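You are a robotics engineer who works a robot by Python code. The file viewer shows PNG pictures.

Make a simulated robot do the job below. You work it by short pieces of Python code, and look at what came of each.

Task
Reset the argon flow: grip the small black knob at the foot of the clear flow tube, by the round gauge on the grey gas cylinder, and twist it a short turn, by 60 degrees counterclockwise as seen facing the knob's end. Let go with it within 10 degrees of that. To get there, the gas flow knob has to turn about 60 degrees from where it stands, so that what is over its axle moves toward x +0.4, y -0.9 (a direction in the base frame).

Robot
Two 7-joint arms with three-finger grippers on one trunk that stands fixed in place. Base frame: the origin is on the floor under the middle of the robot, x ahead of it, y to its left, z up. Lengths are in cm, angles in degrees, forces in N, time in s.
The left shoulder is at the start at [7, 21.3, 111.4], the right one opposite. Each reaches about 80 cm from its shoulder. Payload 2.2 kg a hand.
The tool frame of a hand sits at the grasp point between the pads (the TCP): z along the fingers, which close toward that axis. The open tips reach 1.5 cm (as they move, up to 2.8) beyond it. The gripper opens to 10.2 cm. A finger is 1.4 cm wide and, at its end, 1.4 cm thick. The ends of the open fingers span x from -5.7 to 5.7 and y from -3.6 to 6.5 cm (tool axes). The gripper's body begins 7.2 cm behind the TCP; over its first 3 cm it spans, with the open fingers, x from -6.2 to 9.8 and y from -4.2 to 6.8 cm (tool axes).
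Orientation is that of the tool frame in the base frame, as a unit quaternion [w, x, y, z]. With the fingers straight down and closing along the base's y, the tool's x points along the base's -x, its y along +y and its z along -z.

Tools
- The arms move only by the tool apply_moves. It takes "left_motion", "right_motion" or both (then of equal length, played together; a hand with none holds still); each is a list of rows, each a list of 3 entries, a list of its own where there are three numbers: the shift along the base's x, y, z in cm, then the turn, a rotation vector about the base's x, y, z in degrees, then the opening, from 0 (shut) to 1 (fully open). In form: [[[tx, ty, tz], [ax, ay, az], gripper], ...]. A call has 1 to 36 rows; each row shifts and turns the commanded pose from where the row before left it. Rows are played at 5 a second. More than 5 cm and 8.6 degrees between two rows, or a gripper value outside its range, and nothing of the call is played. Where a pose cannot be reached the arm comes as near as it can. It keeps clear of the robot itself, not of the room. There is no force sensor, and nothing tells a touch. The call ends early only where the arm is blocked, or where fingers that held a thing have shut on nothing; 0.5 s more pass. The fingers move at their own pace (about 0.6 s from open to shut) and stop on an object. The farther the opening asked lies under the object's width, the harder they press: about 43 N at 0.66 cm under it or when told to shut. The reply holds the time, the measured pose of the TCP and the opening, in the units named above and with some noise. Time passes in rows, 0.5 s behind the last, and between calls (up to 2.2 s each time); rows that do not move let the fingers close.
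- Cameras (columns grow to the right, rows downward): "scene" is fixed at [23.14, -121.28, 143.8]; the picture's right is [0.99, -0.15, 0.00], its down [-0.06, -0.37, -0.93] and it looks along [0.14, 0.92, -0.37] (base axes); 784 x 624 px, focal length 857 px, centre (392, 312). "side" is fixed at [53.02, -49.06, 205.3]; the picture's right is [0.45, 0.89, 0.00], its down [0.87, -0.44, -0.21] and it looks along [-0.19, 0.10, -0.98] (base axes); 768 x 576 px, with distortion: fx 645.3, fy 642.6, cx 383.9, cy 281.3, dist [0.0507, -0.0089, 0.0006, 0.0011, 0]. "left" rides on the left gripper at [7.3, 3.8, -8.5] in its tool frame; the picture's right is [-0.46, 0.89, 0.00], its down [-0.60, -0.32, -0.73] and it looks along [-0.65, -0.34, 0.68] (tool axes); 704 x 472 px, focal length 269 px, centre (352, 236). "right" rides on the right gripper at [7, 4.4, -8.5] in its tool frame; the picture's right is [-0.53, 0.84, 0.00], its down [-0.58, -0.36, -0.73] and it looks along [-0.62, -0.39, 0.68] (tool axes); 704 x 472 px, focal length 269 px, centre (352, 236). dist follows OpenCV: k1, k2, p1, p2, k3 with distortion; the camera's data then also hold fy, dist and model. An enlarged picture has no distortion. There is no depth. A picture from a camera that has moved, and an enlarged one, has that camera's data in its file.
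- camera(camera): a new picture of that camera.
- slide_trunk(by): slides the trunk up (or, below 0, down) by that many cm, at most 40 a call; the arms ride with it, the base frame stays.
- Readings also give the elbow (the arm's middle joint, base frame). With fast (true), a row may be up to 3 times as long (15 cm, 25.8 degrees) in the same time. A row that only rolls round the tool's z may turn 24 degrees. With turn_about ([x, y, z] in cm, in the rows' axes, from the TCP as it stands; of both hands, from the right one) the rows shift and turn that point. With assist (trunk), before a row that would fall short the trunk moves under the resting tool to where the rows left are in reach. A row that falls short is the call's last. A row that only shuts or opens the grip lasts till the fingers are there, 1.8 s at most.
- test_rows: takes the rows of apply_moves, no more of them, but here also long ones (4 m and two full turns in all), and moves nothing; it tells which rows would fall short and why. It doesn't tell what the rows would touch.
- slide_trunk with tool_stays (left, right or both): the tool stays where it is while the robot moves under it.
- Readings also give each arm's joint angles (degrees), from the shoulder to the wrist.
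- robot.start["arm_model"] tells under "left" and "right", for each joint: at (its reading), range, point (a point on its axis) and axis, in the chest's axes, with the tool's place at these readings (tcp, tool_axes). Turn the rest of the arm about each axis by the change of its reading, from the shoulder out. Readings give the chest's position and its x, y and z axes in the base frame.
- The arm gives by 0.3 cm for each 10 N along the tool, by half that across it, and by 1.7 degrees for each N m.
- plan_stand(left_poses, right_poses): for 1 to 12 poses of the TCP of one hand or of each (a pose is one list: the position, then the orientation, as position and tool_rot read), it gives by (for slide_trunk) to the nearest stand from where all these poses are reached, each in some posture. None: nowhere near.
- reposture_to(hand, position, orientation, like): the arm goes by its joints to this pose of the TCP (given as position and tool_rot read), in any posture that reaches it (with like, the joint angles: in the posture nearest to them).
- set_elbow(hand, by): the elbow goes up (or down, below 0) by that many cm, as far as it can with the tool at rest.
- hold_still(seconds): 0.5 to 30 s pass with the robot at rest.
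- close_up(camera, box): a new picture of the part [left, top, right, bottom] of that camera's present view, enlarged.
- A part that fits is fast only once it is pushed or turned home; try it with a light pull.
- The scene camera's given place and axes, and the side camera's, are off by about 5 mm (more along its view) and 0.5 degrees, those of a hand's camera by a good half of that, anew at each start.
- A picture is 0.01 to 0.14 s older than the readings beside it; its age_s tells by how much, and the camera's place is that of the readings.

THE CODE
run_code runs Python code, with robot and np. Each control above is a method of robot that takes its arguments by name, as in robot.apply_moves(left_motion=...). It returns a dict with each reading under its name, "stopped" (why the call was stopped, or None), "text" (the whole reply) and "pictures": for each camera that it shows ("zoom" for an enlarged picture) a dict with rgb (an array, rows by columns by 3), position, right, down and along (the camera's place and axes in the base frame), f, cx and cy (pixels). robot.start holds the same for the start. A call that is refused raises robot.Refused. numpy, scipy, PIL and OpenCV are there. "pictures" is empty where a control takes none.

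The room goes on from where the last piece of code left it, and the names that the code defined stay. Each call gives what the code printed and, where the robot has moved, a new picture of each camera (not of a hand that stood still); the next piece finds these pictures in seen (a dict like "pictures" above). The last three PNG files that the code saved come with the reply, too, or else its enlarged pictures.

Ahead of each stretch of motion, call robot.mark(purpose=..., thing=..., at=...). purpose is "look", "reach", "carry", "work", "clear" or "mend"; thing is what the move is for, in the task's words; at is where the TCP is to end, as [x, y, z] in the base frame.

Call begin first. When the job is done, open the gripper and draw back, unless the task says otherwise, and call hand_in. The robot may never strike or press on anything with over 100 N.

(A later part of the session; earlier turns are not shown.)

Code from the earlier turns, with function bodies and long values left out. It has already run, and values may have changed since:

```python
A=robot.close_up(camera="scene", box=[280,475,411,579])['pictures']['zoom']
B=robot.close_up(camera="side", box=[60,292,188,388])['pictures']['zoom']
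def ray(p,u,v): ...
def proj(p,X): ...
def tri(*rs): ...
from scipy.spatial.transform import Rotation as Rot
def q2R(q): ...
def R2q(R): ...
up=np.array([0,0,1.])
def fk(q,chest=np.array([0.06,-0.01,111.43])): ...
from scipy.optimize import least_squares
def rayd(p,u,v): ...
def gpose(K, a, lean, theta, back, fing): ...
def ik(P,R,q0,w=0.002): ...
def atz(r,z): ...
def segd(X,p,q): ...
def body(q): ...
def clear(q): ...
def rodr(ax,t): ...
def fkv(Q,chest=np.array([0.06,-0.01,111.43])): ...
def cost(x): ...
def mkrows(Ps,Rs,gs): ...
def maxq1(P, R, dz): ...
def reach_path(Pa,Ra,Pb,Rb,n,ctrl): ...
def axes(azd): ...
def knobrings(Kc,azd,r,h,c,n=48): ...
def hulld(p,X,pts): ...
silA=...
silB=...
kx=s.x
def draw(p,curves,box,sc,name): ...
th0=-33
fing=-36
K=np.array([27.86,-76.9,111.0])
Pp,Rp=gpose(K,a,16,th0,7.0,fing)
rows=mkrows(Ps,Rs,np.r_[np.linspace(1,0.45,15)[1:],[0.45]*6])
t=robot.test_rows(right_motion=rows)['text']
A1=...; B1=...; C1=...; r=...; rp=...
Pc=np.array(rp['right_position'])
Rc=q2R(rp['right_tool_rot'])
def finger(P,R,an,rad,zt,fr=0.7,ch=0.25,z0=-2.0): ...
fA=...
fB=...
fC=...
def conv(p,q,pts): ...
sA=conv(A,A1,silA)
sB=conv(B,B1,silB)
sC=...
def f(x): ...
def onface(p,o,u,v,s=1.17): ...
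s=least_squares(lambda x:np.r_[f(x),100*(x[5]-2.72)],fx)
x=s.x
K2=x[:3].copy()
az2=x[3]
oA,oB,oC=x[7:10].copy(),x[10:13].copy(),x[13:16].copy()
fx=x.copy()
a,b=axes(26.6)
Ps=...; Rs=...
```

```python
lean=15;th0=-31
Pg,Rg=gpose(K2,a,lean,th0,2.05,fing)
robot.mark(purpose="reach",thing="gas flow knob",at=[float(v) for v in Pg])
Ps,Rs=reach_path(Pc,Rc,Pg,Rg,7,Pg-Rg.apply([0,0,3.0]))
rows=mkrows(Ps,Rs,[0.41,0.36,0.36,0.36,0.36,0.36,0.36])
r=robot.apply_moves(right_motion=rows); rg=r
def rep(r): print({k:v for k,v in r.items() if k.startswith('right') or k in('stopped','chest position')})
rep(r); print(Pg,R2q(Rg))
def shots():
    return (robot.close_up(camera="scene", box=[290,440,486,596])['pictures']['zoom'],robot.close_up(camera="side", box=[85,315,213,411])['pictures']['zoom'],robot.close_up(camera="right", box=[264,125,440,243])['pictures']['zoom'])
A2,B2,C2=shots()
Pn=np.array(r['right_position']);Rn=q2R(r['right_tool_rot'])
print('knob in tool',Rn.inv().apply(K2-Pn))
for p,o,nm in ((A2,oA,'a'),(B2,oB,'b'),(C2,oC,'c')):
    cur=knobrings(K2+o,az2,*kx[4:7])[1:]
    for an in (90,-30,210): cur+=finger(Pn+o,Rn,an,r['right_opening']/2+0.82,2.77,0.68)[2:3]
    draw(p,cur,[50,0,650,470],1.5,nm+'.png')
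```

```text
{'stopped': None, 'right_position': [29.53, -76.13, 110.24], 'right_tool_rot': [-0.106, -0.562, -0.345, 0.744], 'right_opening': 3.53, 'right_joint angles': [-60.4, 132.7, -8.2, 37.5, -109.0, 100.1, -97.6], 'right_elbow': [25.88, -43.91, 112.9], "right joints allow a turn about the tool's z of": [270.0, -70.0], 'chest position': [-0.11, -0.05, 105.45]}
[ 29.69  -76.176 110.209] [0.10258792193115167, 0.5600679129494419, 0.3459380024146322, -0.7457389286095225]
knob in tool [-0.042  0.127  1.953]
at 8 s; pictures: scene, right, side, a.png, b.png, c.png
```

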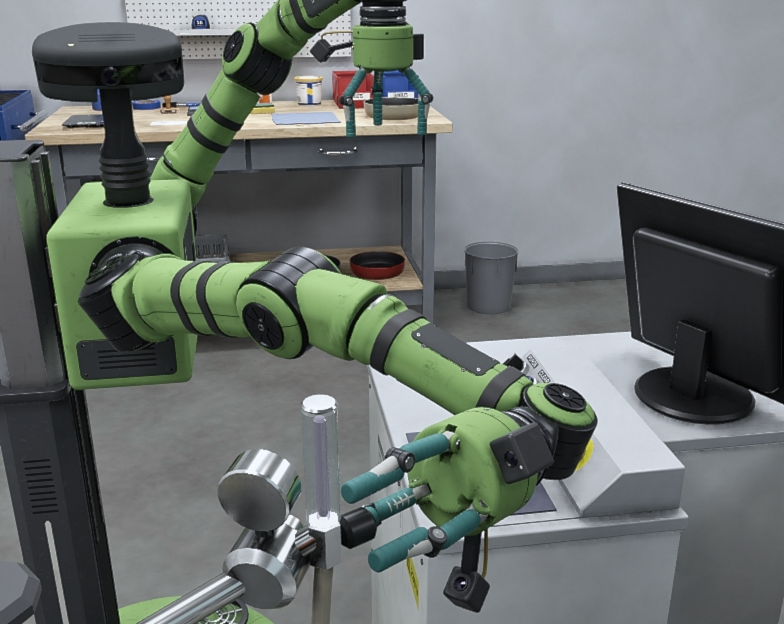

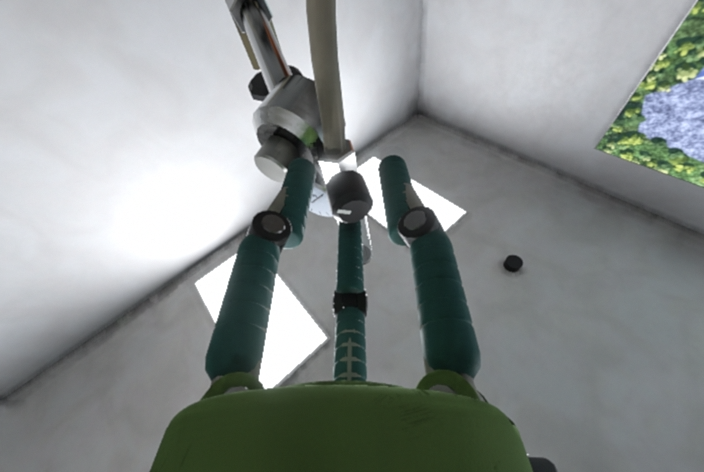

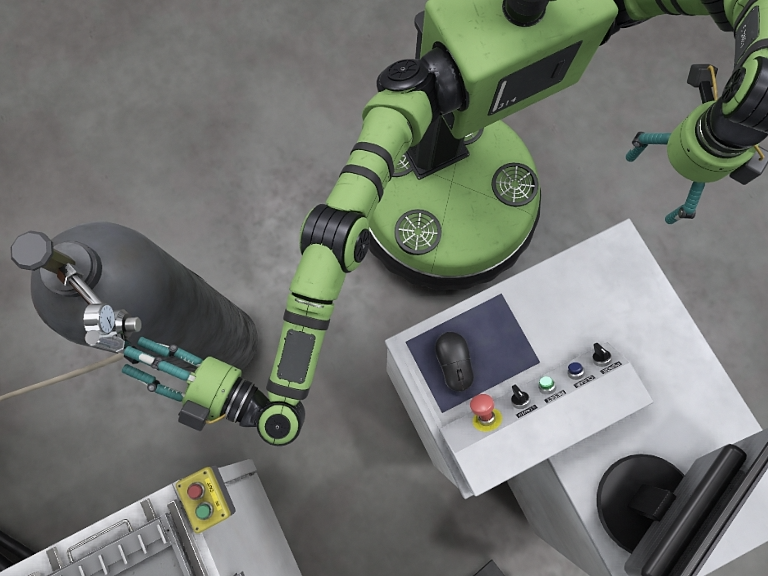

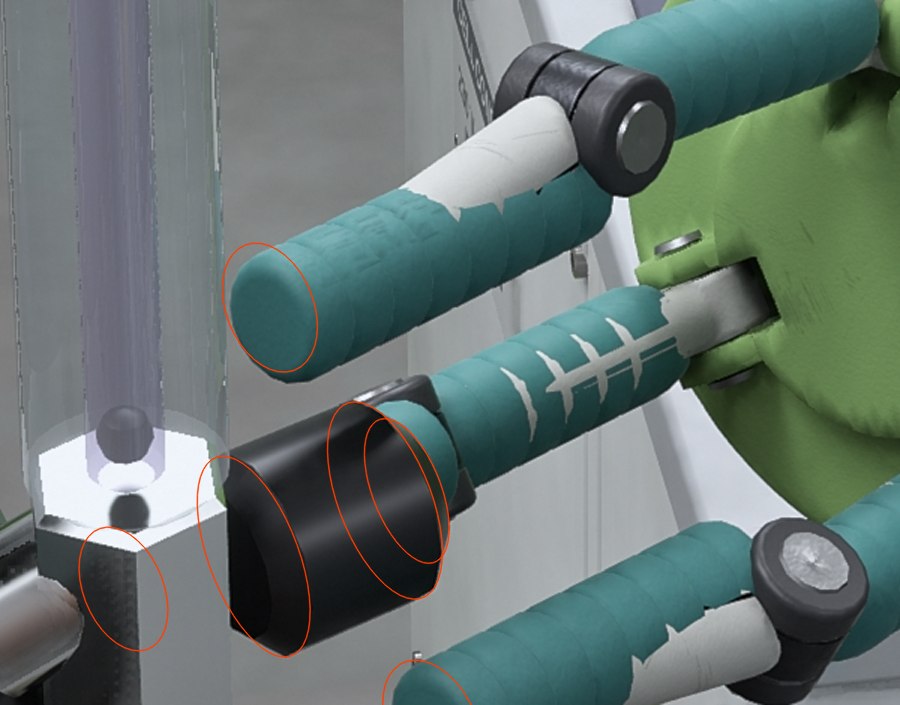

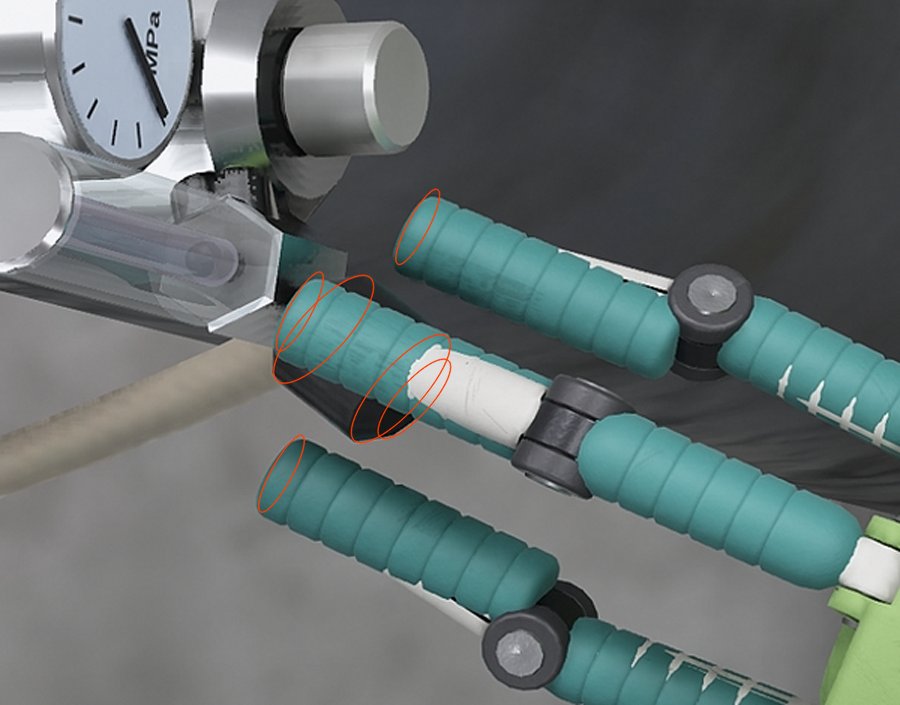

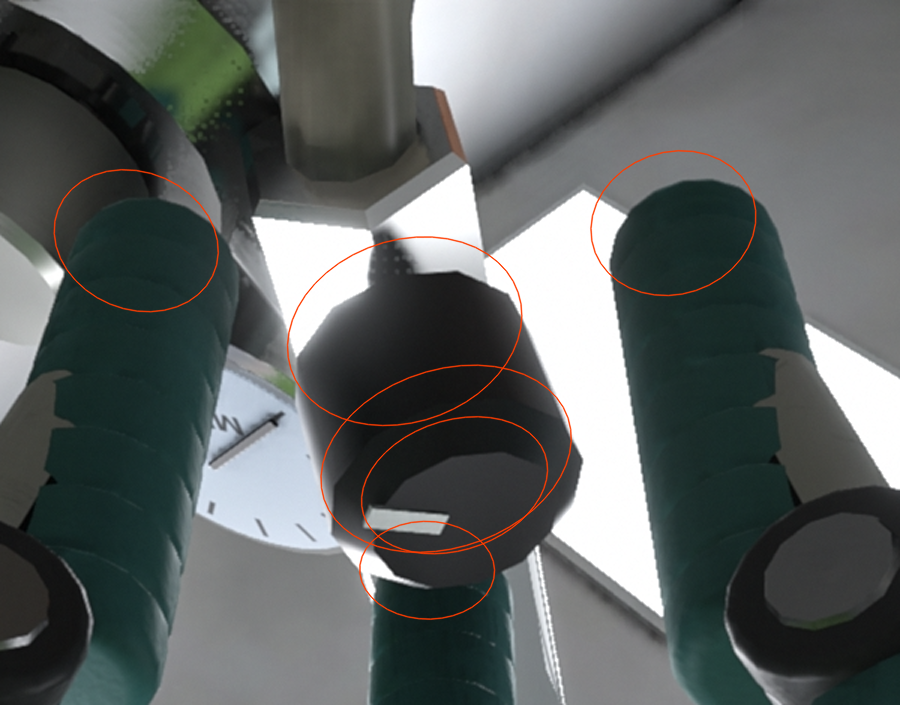

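```python
r=robot.apply_moves(right_motion=[[[0,0,0],[0,0,0],0.0]]); rc=r; rep(r)
A3,B3,C3=shots()
```

```text
{'stopped': None, 'right_position': [29.54, -76.13, 110.22], 'right_tool_rot': [-0.105, -0.564, -0.344, 0.743], 'right_opening': 2.15, 'right_joint angles': [-60.5, 132.7, -8.1, 37.3, -108.9, 100.1, -97.7], 'right_elbow': [25.88, -43.91, 112.9], "right joints allow a turn about the tool's z of": [270.0, -70.0], 'chest position': [-0.08, -0.05, 105.45]}
at 8 s; pictures: scene, right, side, 060_zoom.png, 061_zoom.png, 062_zoom.png
```

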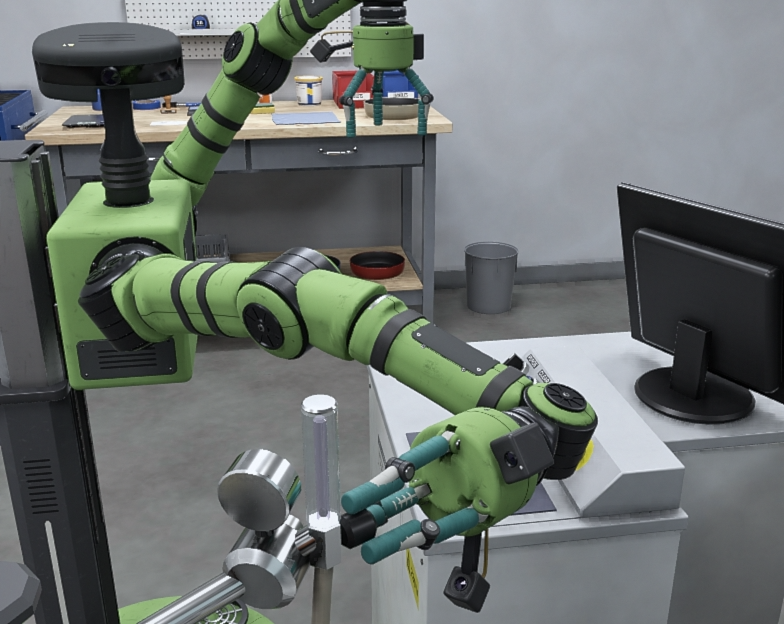

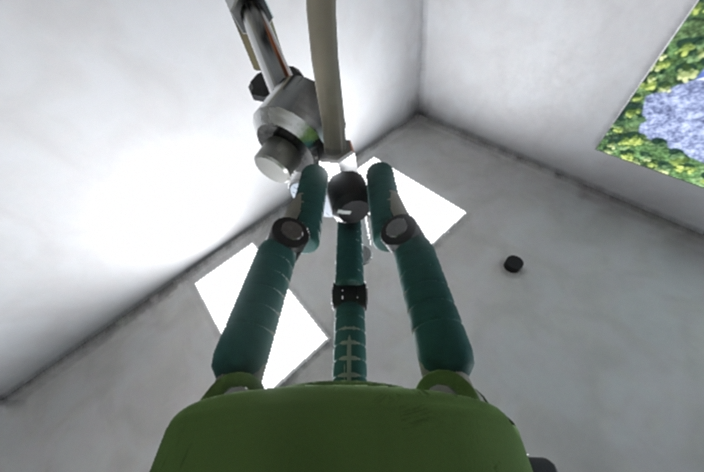

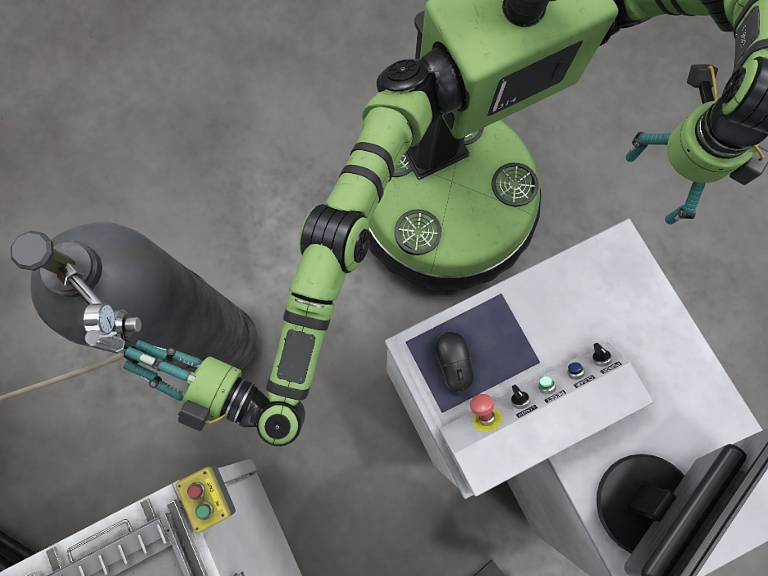

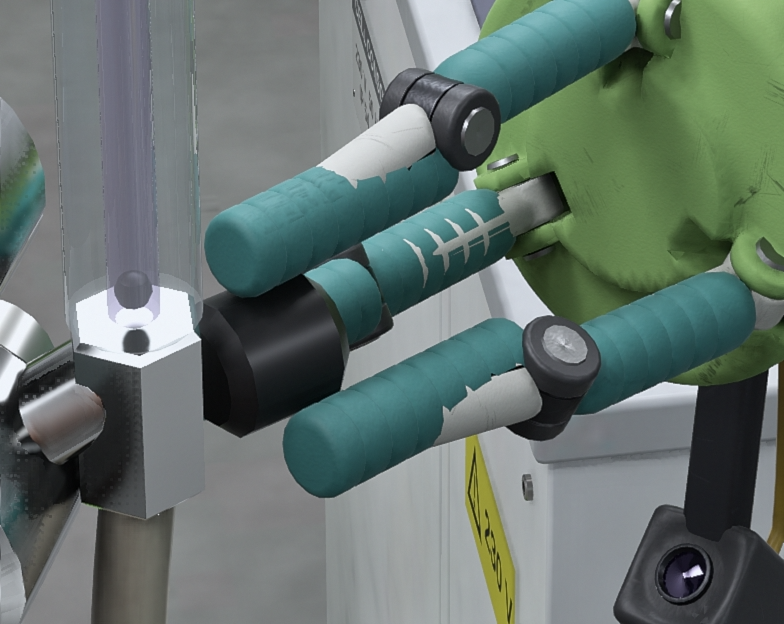

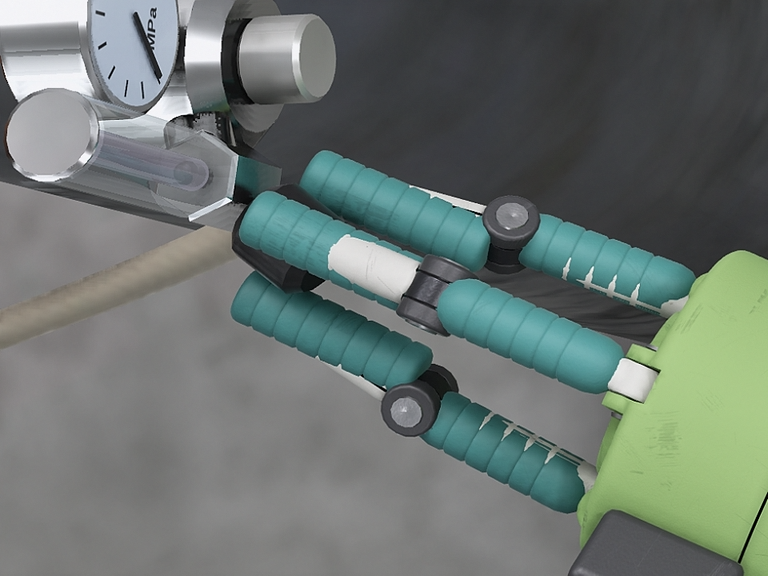

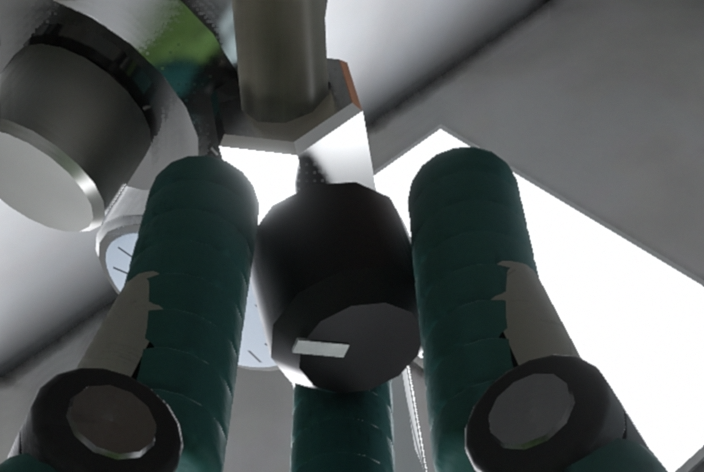

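```python
Pn=np.array(rc['right_position']);Rn=q2R(rc['right_tool_rot'])
piv=Rn.apply([-0.02,0.06,1.97])
steps=[2,4,6,6,6,6,6,6,6,6,4,2]
rows=[[[0,0,0],[float(v) for v in a*s_],0.0] for s_ in steps]
print(sum(steps),'top moves toward',np.cross(a,up))
Pe=Pn+piv-Rot.from_rotvec(a*np.radians(60)).apply(piv)
t=robot.test_rows(right_motion=rows,turn_about=[float(v) for v in piv])['text'];print(t)
if t.startswith('every'):
    robot.mark(purpose="work",thing="gas flow knob",at=[float(v) for v in Pe])
    r=robot.apply_moves(right_motion=rows,turn_about=[float(v) for v in piv]); rt=r; rep(r)
    rv=np.degrees((q2R(r['right_tool_rot'])*Rn.inv()).as_rotvec()); print(Pe,rv,rv@a)
    A4,B4,C4=shots()
```

```text
60 top moves toward [ 0.448 -0.894  0.   ]
every row is in reach
{'stopped': None, 'right_position': [29.55, -76.14, 110.8], 'right_tool_rot': [-0.241, 0.368, 0.654, -0.616], 'right_opening': 2.11, 'right_joint angles': [-57.1, 133.6, -6.9, 30.4, -98.5, 97.6, -164.0], 'right_elbow': [25.89, -43.52, 114.29], "right joints allow a turn about the tool's z of": [340.0, -10.0], 'chest position': [-0.14, 0.03, 105.4]}
[ 29.556 -76.162 110.771] [53.848 27.078 -0.178] 60.27259547721832
at 12 s; pictures: scene, right, side, 066_zoom.png, 067_zoom.png, 068_zoom.png
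```

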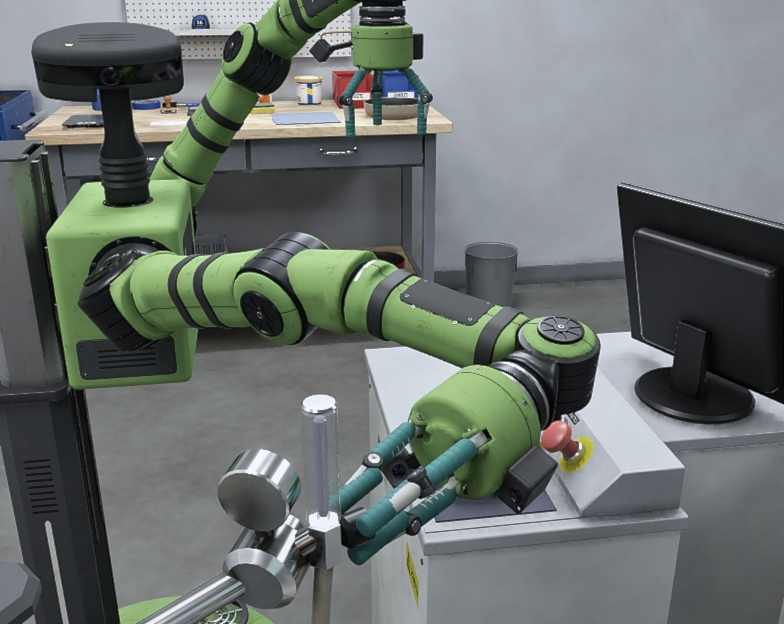

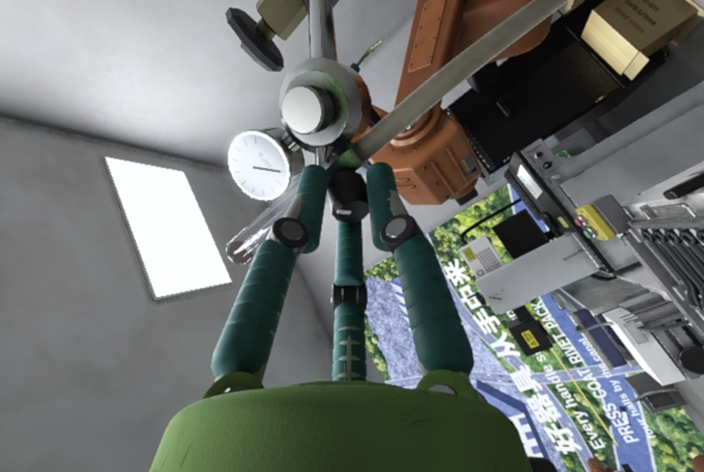

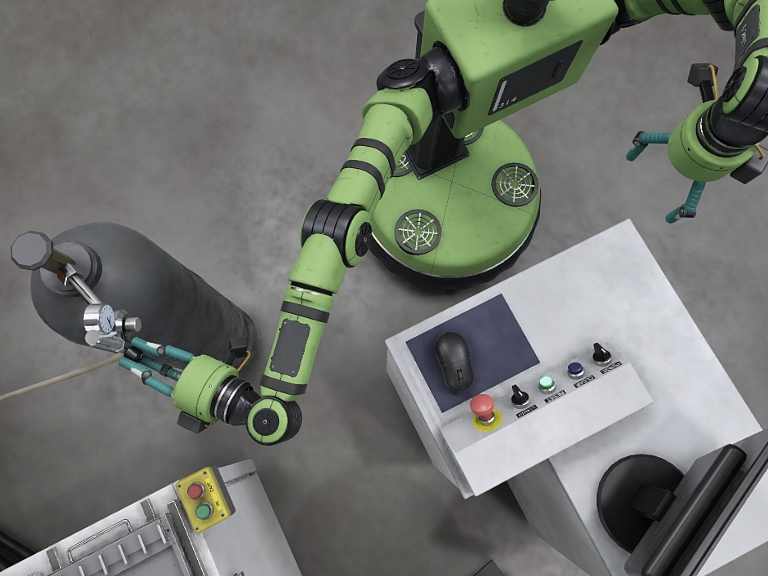

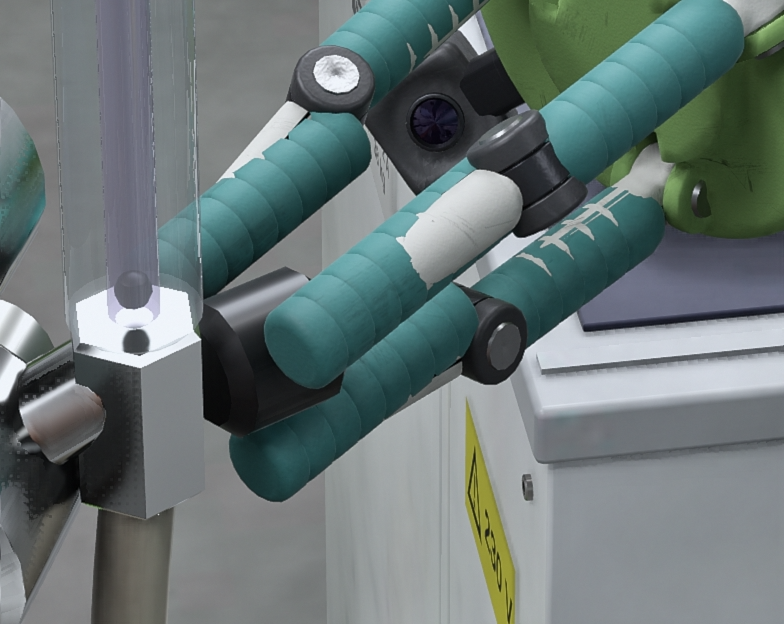

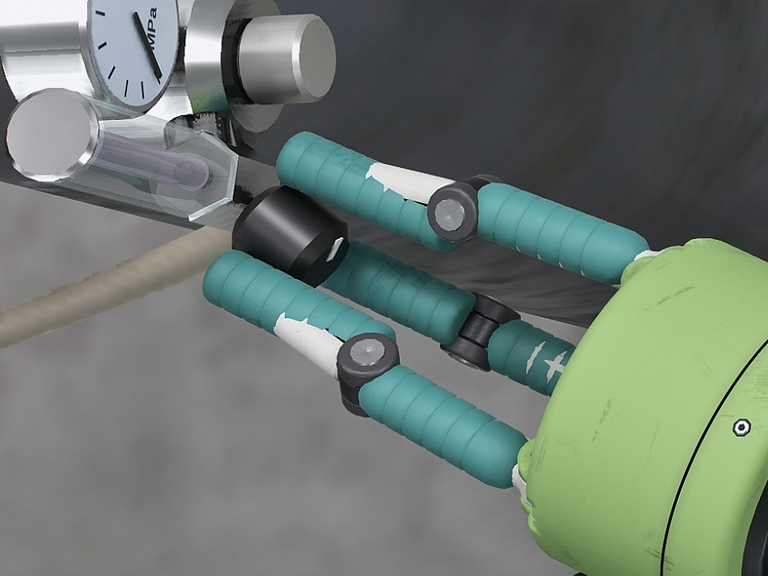

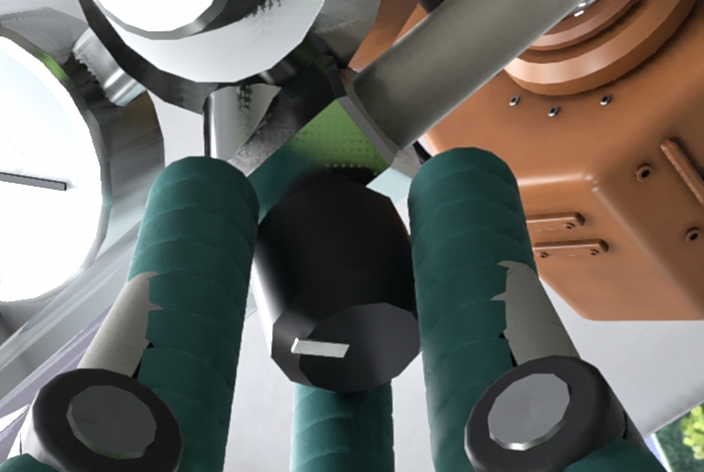

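```python
Pn=np.array(rt['right_position']);Rn=q2R(rt['right_tool_rot'])
zt=Rn.apply([0,0,1])
Pb=Pn-9*zt+np.array([-1.3,2.5,0]); Rb=Rot.from_rotvec([0,0,np.radians(6)])*Rn
Ps,Rs=reach_path(Pn,Rn,Pb,Rb,8,Pn-6*zt)
rows=[[[0,0,0],[0,0,0],0.38]]+mkrows(Ps,Rs,[0.38,0.4,0.5,0.65,0.8,0.95,1,1])
t=robot.test_rows(right_motion=rows)['text'];print(t)
if t.startswith('every'):
    robot.mark(purpose="clear",thing="gas flow knob",at=[float(v) for v in Pb])
    r=robot.apply_moves(right_motion=rows); rep(r)
    A5=robot.close_up(camera="scene", box=[200,380,420,620])['pictures']['zoom']
    B5=robot.close_up(camera="side", box=[85,315,213,411])['pictures']['zoom']
    u,v=proj(r['pictures']['right'],K2)[0]
    C5=robot.close_up(camera="right", box=[int(u-59),int(v-39),int(u+59),int(v+40)])['pictures']['zoom']
```

```text
every row is in reach
{'stopped': None, 'right_position': [35.11, -67.99, 112.03], 'right_tool_rot': [-0.206, 0.33, 0.673, -0.629], 'right_opening': 9.93, 'right_joint angles': [-44.8, 141.3, -3.8, 55.0, -101.6, 106.4, -152.5], 'right_elbow': [25.35, -40.04, 119.87], "right joints allow a turn about the tool's z of": [320.0, -20.0], 'chest position': [0.02, -0.02, 105.36]}
Traceback (most recent call last):
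  File "code20", line 13, in <module>
    u,v=proj(r['pictures']['right'],K2)[0]
             ~~~~~~~~~~~~~^^^^^^^^^
KeyError: 'right'
at 15 s; pictures: scene, right, side, 072_zoom.png, 073_zoom.png
```

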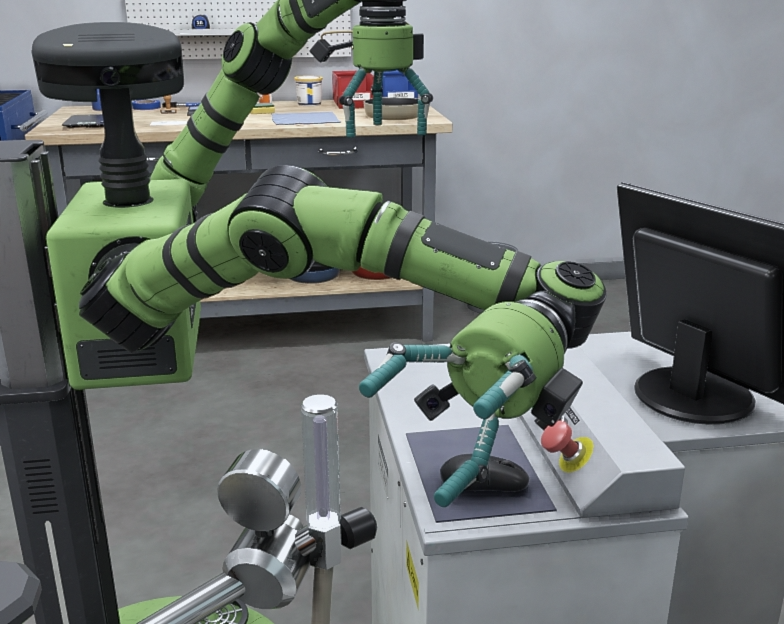

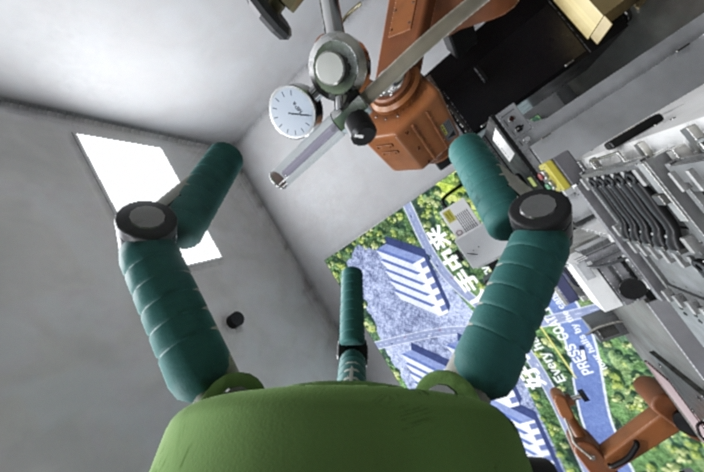

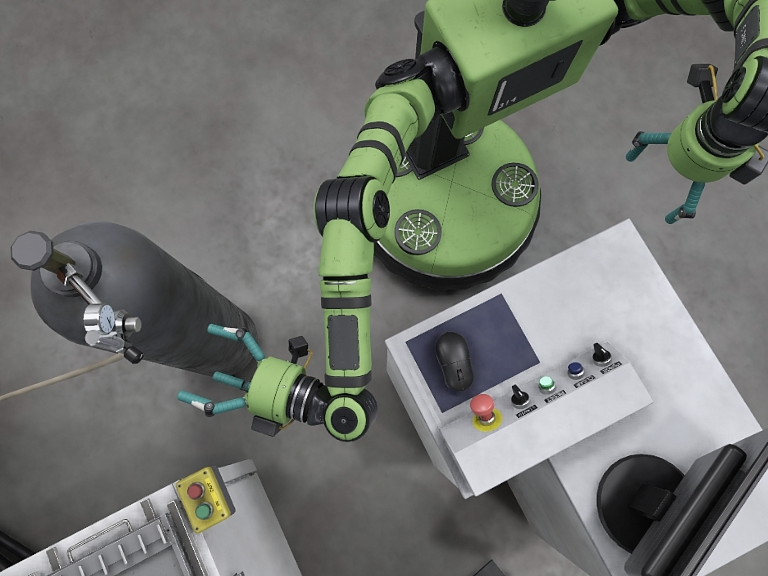

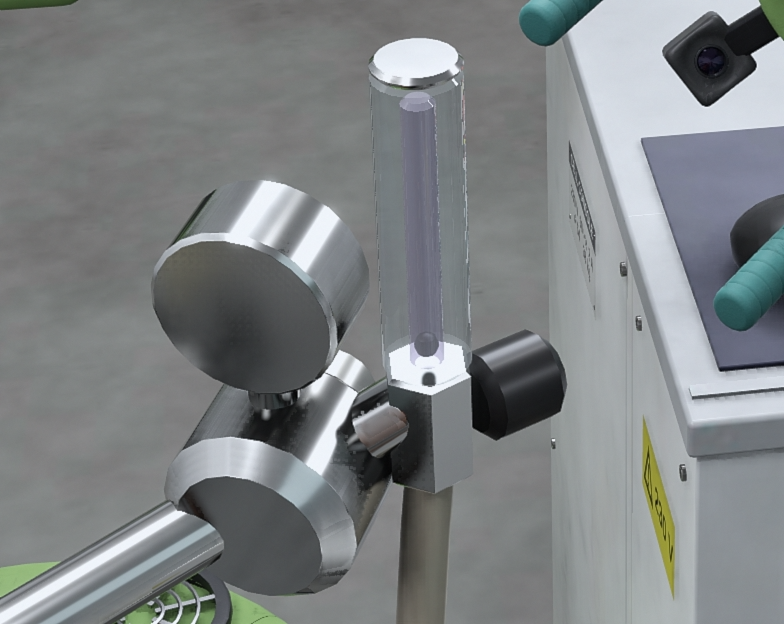

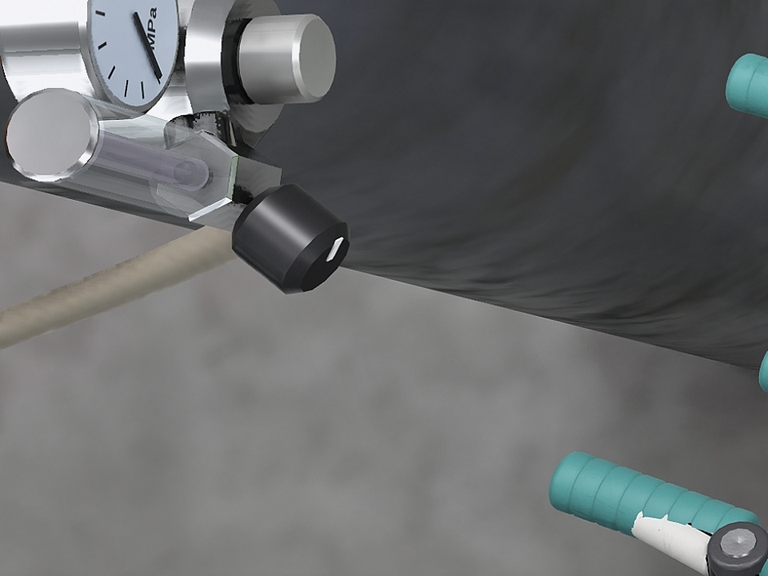

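```python
C5=robot.close_up(camera="right", box=[301,88,419,167])['pictures']['zoom']
from scipy import ndimage as ni
def ptr(p,o,box,thr):
    g=p['rgb'][box[1]:box[3],box[0]:box[2]].mean(2); m=g>thr; l,n=ni.label(m)
    edge=set(np.r_[l[0],l[-1],l[:,0],l[:,-1]]); k=max((i for i in range(1,n+1) if i not in edge),key=lambda i:(l==i).sum())
    vv,uu=np.nonzero(l==k); U=np.array([onface(p,o,u+box[0]+.5,v+box[1]+.5) for u,v in zip(uu,vv)])
    d=np.linalg.eigh(np.cov(U.T))[1][:,1]; d*=np.sign(d[0]); return round(float(np.degrees(np.arctan2(d[1],d[0]))),1),U.mean(0),len(U)
print('side',ptr(B1,oB,[315,228,362,270],140),ptr(B4,oB,[315,228,352,270],140),ptr(B5,oB,[315,228,362,270],140))
print('hand',ptr(C1,oC,[326,156,372,188],120),ptr(C5,oC,[300,255,365,300],120))
```

```text
side (-30.7, array([ 0.494, -0.136]), 130) (36.3, array([0.528, 0.423]), 96) (33.5, array([0.5 , 0.42]), 129)
code21:8: RuntimeWarning: Degrees of freedom <= 0 for slice
  d=np.linalg.eigh(np.cov(U.T))[1][:,1]; d*=np.sign(d[0]); return round(float(np.degrees(np.arctan2(d[1],d[0]))),1),U.mean(0),len(U)
numpy/lib/_function_base_impl.py:2914: RuntimeWarning: divide by zero encountered in divide
  c *= np.true_divide(1, fact)
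numpy/lib/_function_base_impl.py:2914: RuntimeWarning: invalid value encountered in multiply
  c *= np.true_divide(1, fact)
hand (-30.2, array([ 0.477, -0.271]), 335) (nan, array([-0.026,  0.462]), 1)
at 15 s; pictures: 075_zoom.png
```

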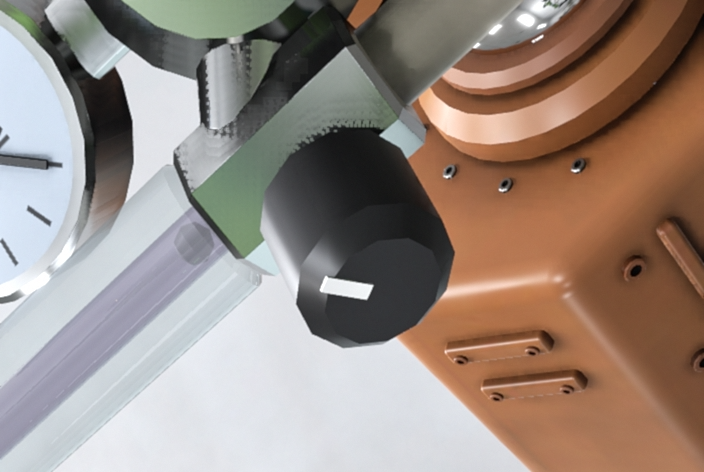

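```python
print('hand',ptr(C1,oC,[326,156,372,188],120),ptr(C5,oC,[310,265,385,310],160))
```

```text
hand (-30.2, array([ 0.477, -0.271]), 335) (29.9, array([-0.156,  0.216]), 783)
at 15 s; pictures: none, as the robot has not moved
```

Request:
hand_in()

```text
Handed in.
```

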